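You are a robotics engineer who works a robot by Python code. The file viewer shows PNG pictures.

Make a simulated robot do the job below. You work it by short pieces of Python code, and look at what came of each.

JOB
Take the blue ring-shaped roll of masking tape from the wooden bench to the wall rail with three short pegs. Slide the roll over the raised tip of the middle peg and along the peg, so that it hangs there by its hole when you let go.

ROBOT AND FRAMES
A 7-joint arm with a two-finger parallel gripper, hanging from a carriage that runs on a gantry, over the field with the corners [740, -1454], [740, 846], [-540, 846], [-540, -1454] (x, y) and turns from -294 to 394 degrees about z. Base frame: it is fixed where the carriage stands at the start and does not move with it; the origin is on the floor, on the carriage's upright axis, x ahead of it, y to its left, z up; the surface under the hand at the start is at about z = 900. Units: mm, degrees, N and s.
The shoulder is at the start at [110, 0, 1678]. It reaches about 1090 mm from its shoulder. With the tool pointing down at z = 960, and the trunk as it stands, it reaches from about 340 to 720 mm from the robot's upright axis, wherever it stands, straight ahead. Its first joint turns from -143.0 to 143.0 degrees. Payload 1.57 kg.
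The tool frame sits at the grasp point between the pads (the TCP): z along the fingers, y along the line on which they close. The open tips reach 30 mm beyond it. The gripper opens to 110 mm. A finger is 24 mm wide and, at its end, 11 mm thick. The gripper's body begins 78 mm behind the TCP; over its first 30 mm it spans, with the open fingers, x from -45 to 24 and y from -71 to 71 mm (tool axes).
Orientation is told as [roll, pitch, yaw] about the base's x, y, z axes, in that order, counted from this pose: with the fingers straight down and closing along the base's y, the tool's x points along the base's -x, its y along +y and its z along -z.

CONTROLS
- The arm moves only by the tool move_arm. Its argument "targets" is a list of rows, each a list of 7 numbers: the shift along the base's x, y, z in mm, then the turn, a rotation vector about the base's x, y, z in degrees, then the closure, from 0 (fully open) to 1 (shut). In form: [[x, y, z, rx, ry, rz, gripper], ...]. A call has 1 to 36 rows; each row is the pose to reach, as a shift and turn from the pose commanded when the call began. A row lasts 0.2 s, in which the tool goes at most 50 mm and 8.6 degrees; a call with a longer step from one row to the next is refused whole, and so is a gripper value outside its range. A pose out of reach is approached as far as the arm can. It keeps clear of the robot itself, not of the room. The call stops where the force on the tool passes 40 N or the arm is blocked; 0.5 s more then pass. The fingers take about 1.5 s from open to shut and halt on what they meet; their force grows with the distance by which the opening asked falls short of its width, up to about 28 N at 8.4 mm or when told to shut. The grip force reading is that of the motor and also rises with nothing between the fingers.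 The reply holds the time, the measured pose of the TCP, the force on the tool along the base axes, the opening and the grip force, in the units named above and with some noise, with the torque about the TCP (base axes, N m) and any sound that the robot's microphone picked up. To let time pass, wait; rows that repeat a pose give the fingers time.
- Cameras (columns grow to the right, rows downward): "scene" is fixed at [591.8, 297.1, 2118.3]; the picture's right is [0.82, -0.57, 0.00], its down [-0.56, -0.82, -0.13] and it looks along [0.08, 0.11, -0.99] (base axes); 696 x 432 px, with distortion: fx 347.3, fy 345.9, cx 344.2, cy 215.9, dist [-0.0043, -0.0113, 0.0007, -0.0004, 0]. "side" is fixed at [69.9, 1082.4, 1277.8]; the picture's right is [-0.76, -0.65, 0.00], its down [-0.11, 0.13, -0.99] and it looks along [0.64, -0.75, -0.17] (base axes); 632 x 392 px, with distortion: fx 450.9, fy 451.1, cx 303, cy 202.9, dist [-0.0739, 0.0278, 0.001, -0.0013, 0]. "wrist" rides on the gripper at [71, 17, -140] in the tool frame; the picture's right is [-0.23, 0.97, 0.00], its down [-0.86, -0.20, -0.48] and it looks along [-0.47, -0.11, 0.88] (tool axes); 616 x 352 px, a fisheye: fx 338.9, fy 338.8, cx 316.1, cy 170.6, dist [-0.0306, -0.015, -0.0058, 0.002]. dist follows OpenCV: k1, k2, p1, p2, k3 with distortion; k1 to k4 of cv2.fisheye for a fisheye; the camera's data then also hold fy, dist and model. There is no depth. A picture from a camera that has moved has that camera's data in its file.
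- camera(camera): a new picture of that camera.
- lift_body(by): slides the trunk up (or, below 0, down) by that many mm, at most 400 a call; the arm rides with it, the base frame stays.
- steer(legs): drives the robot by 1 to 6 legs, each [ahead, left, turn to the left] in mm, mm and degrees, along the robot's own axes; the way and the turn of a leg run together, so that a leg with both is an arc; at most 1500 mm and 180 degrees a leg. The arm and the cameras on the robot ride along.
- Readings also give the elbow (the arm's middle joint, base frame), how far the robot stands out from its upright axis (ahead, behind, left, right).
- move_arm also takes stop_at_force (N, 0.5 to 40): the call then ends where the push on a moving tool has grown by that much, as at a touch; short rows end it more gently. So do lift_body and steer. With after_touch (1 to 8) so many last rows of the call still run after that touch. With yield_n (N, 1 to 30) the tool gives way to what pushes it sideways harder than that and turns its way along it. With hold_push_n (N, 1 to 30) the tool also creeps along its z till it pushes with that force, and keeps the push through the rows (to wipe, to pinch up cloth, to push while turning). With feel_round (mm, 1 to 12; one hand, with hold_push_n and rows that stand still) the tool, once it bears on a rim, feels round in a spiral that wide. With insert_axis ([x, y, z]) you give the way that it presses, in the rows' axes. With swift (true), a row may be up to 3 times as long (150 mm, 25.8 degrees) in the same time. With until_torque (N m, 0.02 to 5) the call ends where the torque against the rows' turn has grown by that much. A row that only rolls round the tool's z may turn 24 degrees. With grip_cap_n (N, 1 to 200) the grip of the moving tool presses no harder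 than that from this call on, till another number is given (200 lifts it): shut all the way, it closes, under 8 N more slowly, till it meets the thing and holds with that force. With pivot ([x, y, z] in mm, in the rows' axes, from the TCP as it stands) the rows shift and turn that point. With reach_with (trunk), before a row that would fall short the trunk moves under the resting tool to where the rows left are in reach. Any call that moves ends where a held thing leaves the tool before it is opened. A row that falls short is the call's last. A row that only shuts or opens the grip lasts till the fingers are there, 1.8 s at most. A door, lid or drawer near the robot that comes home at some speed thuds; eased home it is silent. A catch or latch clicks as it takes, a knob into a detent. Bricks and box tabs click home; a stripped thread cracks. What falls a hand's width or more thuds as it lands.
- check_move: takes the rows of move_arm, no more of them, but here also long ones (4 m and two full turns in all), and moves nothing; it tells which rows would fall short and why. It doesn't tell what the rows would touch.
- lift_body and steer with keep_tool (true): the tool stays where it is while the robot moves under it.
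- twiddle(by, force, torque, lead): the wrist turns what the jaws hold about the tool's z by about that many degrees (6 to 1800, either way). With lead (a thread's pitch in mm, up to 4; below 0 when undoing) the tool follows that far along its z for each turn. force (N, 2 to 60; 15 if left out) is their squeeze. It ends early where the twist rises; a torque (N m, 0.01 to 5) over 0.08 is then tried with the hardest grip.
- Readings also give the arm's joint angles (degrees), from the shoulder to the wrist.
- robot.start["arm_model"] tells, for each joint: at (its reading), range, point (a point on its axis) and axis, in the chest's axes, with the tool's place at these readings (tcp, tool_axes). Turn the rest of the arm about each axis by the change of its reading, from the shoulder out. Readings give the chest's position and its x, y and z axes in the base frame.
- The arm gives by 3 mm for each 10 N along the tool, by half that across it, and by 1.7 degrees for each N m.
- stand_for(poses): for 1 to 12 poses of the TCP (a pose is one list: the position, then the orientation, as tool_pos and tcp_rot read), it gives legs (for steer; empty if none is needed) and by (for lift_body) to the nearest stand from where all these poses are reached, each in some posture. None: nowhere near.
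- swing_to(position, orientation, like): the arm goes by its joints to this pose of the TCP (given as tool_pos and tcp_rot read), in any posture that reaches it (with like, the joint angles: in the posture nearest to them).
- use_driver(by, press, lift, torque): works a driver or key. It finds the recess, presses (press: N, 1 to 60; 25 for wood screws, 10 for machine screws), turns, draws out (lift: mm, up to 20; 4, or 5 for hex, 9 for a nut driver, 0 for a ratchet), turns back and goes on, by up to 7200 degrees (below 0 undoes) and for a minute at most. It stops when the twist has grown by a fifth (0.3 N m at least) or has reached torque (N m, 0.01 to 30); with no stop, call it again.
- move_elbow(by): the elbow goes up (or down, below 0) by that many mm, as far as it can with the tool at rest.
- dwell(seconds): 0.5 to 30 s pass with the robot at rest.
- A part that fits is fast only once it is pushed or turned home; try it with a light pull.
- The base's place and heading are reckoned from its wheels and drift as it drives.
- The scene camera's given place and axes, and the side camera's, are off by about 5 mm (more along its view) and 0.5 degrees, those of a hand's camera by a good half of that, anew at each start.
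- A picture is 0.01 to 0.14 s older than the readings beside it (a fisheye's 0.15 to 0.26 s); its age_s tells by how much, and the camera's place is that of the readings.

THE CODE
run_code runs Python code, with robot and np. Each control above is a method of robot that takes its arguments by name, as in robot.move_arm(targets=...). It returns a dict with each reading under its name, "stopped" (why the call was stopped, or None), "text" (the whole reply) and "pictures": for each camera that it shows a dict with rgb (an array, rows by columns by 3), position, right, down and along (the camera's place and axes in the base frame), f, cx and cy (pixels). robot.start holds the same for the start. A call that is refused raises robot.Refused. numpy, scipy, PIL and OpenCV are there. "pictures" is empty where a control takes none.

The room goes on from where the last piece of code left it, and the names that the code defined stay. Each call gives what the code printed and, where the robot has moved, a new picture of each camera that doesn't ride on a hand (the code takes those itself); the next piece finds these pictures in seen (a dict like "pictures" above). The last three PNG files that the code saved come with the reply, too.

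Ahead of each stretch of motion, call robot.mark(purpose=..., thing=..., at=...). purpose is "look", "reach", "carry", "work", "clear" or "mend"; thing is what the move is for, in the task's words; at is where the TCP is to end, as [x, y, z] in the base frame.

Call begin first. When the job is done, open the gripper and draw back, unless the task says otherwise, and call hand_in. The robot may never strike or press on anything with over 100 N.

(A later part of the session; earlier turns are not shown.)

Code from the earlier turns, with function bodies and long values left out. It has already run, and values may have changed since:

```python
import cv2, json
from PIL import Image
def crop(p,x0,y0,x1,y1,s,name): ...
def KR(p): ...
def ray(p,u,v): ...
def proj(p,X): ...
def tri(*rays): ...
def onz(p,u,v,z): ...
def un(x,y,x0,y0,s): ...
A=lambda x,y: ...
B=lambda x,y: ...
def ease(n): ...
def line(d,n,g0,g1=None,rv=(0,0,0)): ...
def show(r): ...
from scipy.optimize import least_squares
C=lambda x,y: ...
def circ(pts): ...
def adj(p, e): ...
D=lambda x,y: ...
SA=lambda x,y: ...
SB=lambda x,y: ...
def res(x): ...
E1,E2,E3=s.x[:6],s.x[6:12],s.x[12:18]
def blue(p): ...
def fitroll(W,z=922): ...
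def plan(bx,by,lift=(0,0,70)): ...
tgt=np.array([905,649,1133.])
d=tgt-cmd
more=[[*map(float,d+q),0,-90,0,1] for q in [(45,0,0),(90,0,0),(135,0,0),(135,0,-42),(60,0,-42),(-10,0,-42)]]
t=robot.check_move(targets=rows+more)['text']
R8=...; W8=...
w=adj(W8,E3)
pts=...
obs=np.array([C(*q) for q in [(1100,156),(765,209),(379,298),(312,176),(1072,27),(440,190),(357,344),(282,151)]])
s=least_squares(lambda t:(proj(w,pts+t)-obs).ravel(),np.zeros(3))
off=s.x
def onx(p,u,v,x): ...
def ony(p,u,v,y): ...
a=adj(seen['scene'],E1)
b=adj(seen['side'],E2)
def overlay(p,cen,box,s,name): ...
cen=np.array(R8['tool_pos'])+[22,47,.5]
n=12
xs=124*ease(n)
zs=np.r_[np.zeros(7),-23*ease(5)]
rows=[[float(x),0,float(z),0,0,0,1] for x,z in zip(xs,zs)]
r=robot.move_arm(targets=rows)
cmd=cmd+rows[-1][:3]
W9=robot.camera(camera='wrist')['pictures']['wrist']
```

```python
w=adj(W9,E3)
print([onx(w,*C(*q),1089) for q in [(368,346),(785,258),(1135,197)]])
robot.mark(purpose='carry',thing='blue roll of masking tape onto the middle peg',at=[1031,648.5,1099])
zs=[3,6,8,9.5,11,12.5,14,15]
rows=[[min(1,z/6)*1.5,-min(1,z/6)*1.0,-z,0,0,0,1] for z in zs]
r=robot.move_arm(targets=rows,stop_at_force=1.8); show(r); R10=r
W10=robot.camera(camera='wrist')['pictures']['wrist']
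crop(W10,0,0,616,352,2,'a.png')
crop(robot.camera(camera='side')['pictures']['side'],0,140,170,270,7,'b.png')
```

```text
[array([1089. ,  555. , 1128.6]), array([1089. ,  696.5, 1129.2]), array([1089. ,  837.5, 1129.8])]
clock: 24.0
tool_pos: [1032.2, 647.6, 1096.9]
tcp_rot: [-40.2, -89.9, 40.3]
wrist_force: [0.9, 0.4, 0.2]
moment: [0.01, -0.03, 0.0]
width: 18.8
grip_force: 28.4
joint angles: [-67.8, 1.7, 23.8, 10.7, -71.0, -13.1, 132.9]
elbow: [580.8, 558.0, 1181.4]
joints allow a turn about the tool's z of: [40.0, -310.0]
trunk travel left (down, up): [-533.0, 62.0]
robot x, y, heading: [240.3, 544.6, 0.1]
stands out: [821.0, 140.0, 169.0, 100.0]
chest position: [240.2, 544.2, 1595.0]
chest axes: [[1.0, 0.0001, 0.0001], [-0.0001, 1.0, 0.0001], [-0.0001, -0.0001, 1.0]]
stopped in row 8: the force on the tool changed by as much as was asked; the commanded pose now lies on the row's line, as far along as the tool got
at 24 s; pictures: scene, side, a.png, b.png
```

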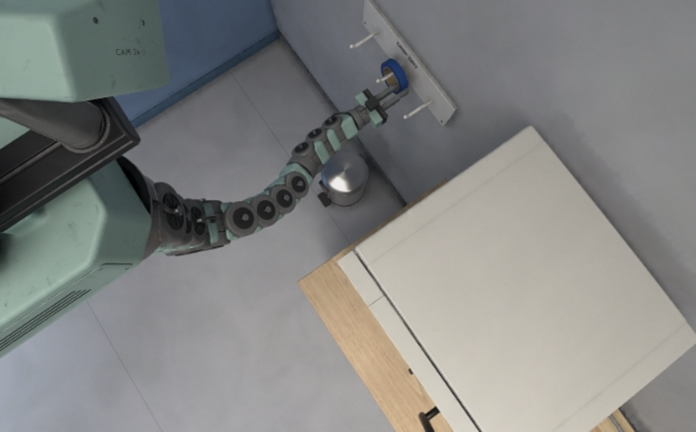

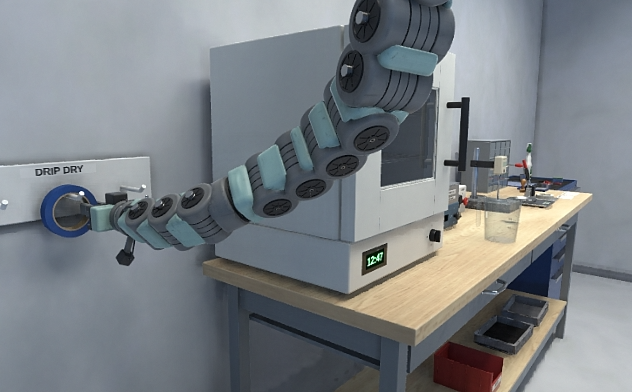

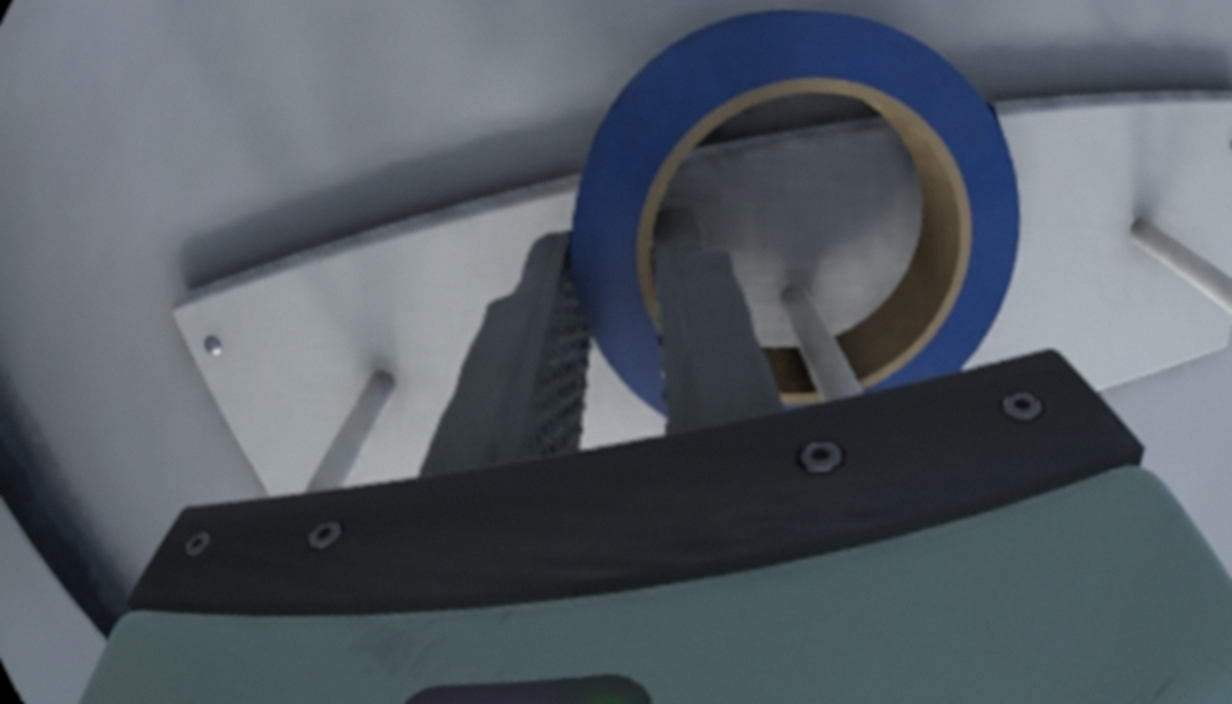

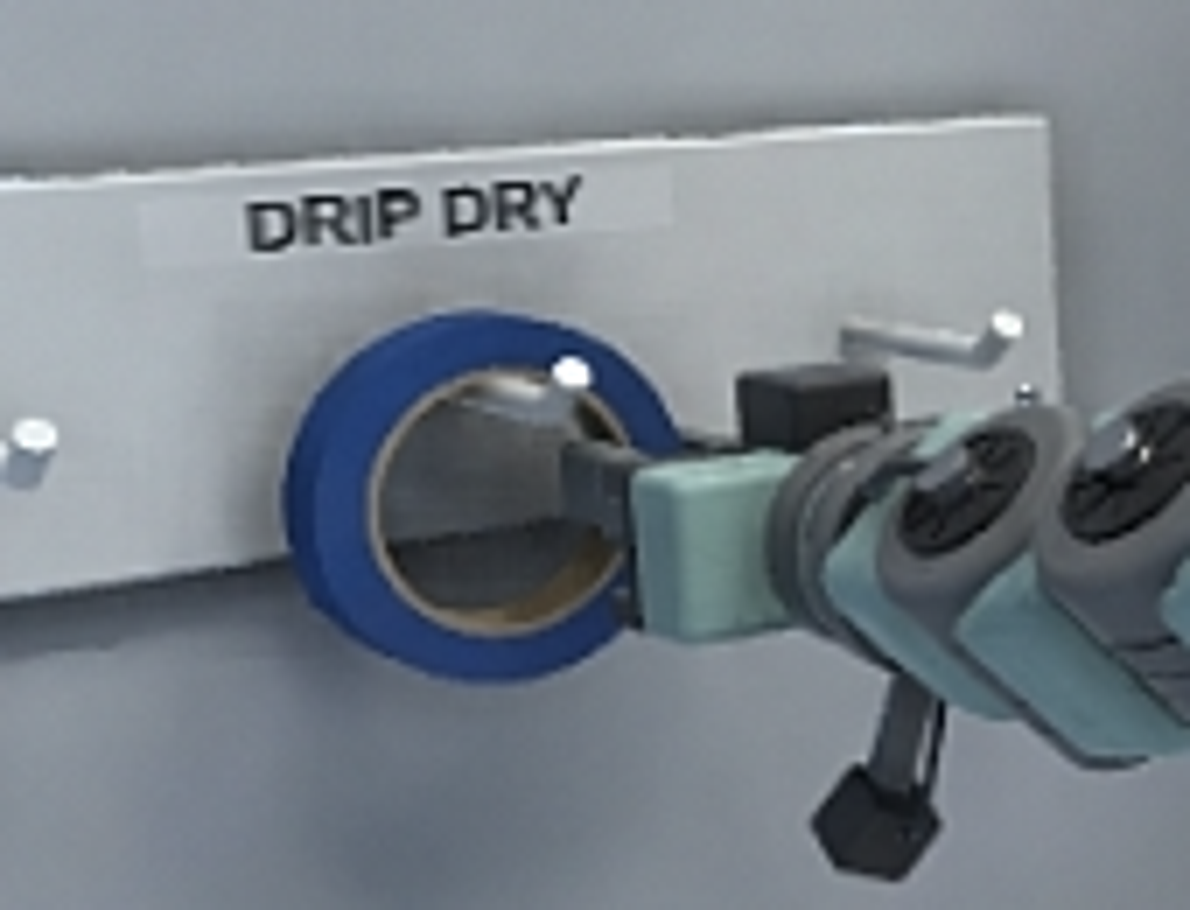

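```python
robot.mark(purpose='clear',thing='blue roll of masking tape',at=[892,647.6,1097])
rows=[[0,0,0,0,0,0,.58]]
gs=[.58,.58,.58,.58,.58,.45,.3,.15,0,0]
rows+=[[float(-140*s),0,0,0,0,0,g] for s,g in zip(ease(10),gs)]
t=robot.check_move(targets=rows)['text'];print(t)
if 'every row' in t:
    r=robot.move_arm(targets=rows); show(r)
W11=robot.camera(camera='wrist')['pictures']['wrist']
crop(W11,0,0,616,352,2,'a.png')
crop(robot.camera(camera='side')['pictures']['side'],0,140,170,270,7,'b.png')
crop(robot.camera(camera='scene')['pictures']['scene'],320,30,460,150,7,'c.png')
```

```text
every row is in reach
clock: 27.2
tool_pos: [890.4, 647.3, 1096.4]
tcp_rot: [-23.4, -90.0, 23.4]
wrist_force: [0.1, 0.2, -0.3]
moment: [0.0, 0.0, 0.02]
width: 109.8
grip_force: 0.3
joint angles: [-60.9, -6.2, 20.3, 22.3, -59.7, -20.7, 111.6]
elbow: [489.2, 485.5, 1162.9]
joints allow a turn about the tool's z of: [60.0, -310.0]
trunk travel left (down, up): [-533.0, 62.0]
robot x, y, heading: [240.3, 544.5, 0.1]
stands out: [680.0, 140.0, 174.0, 177.0]
chest position: [240.1, 544.1, 1595.0]
chest axes: [[1.0, 0.0, -0.0001], [0.0, 1.0, 0.0], [0.0001, 0.0, 1.0]]
at 27 s; pictures: scene, side, a.png, b.png, c.png
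```

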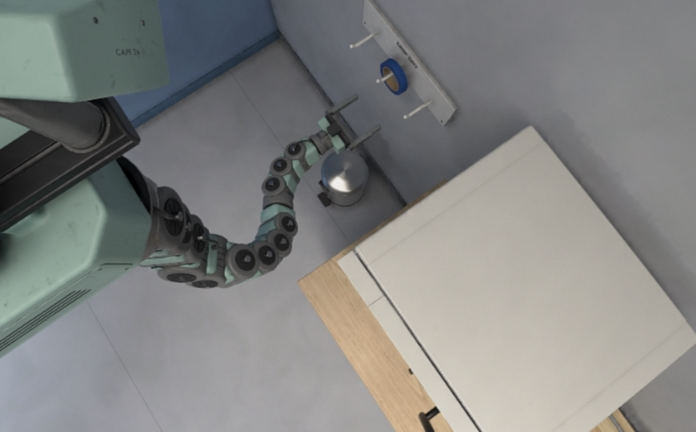

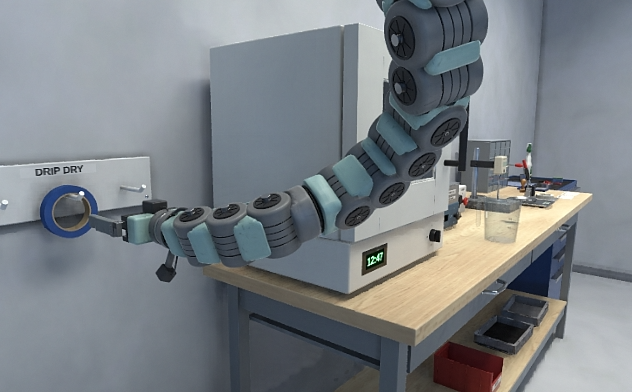

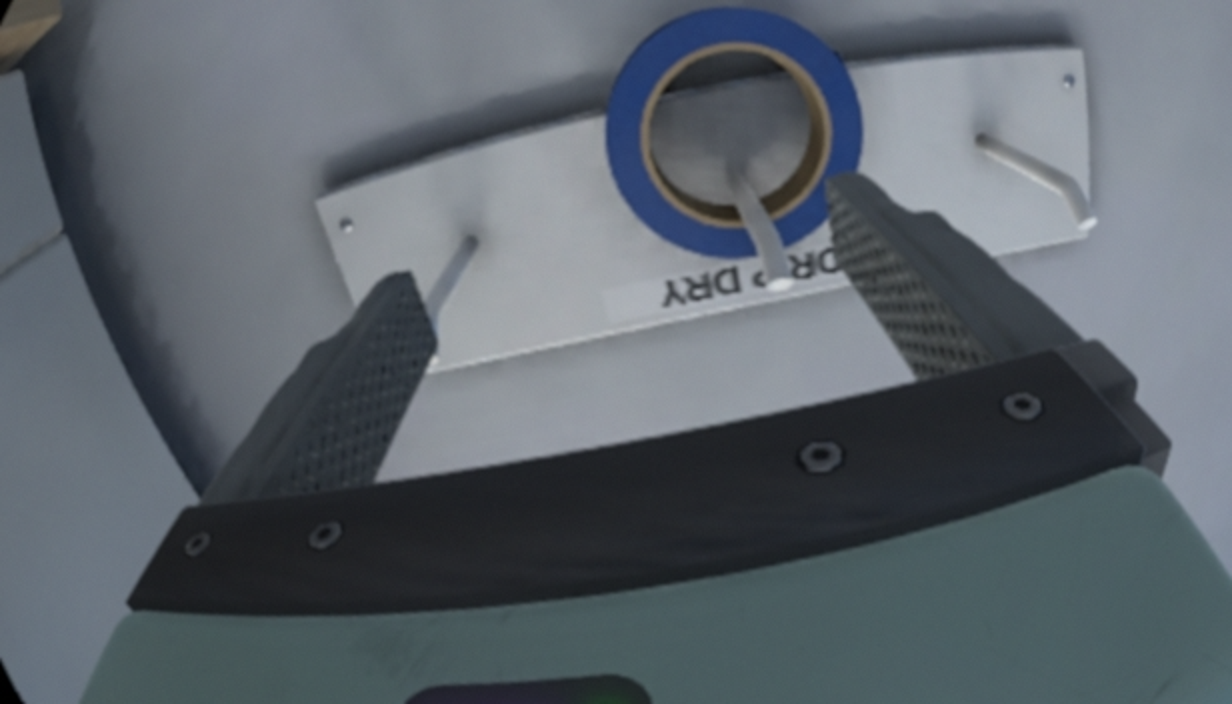

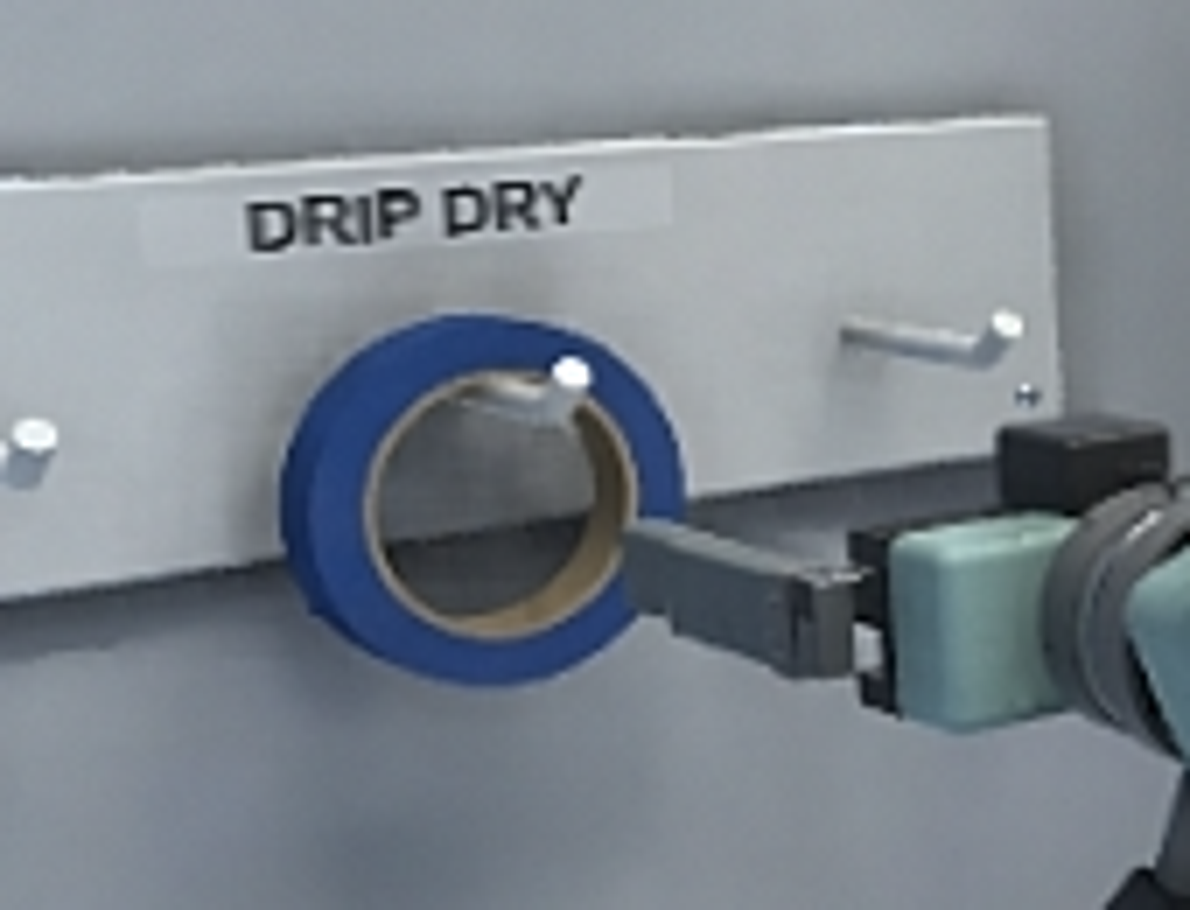

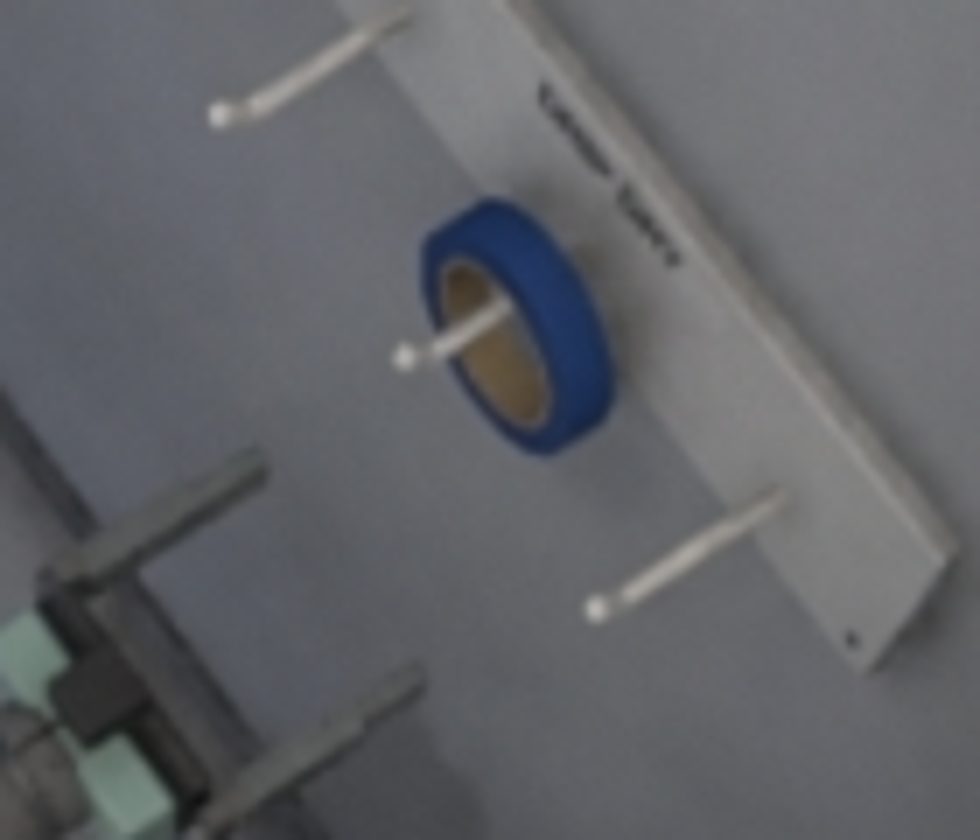

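Request:
hand_in()

```text
Handed in.
```

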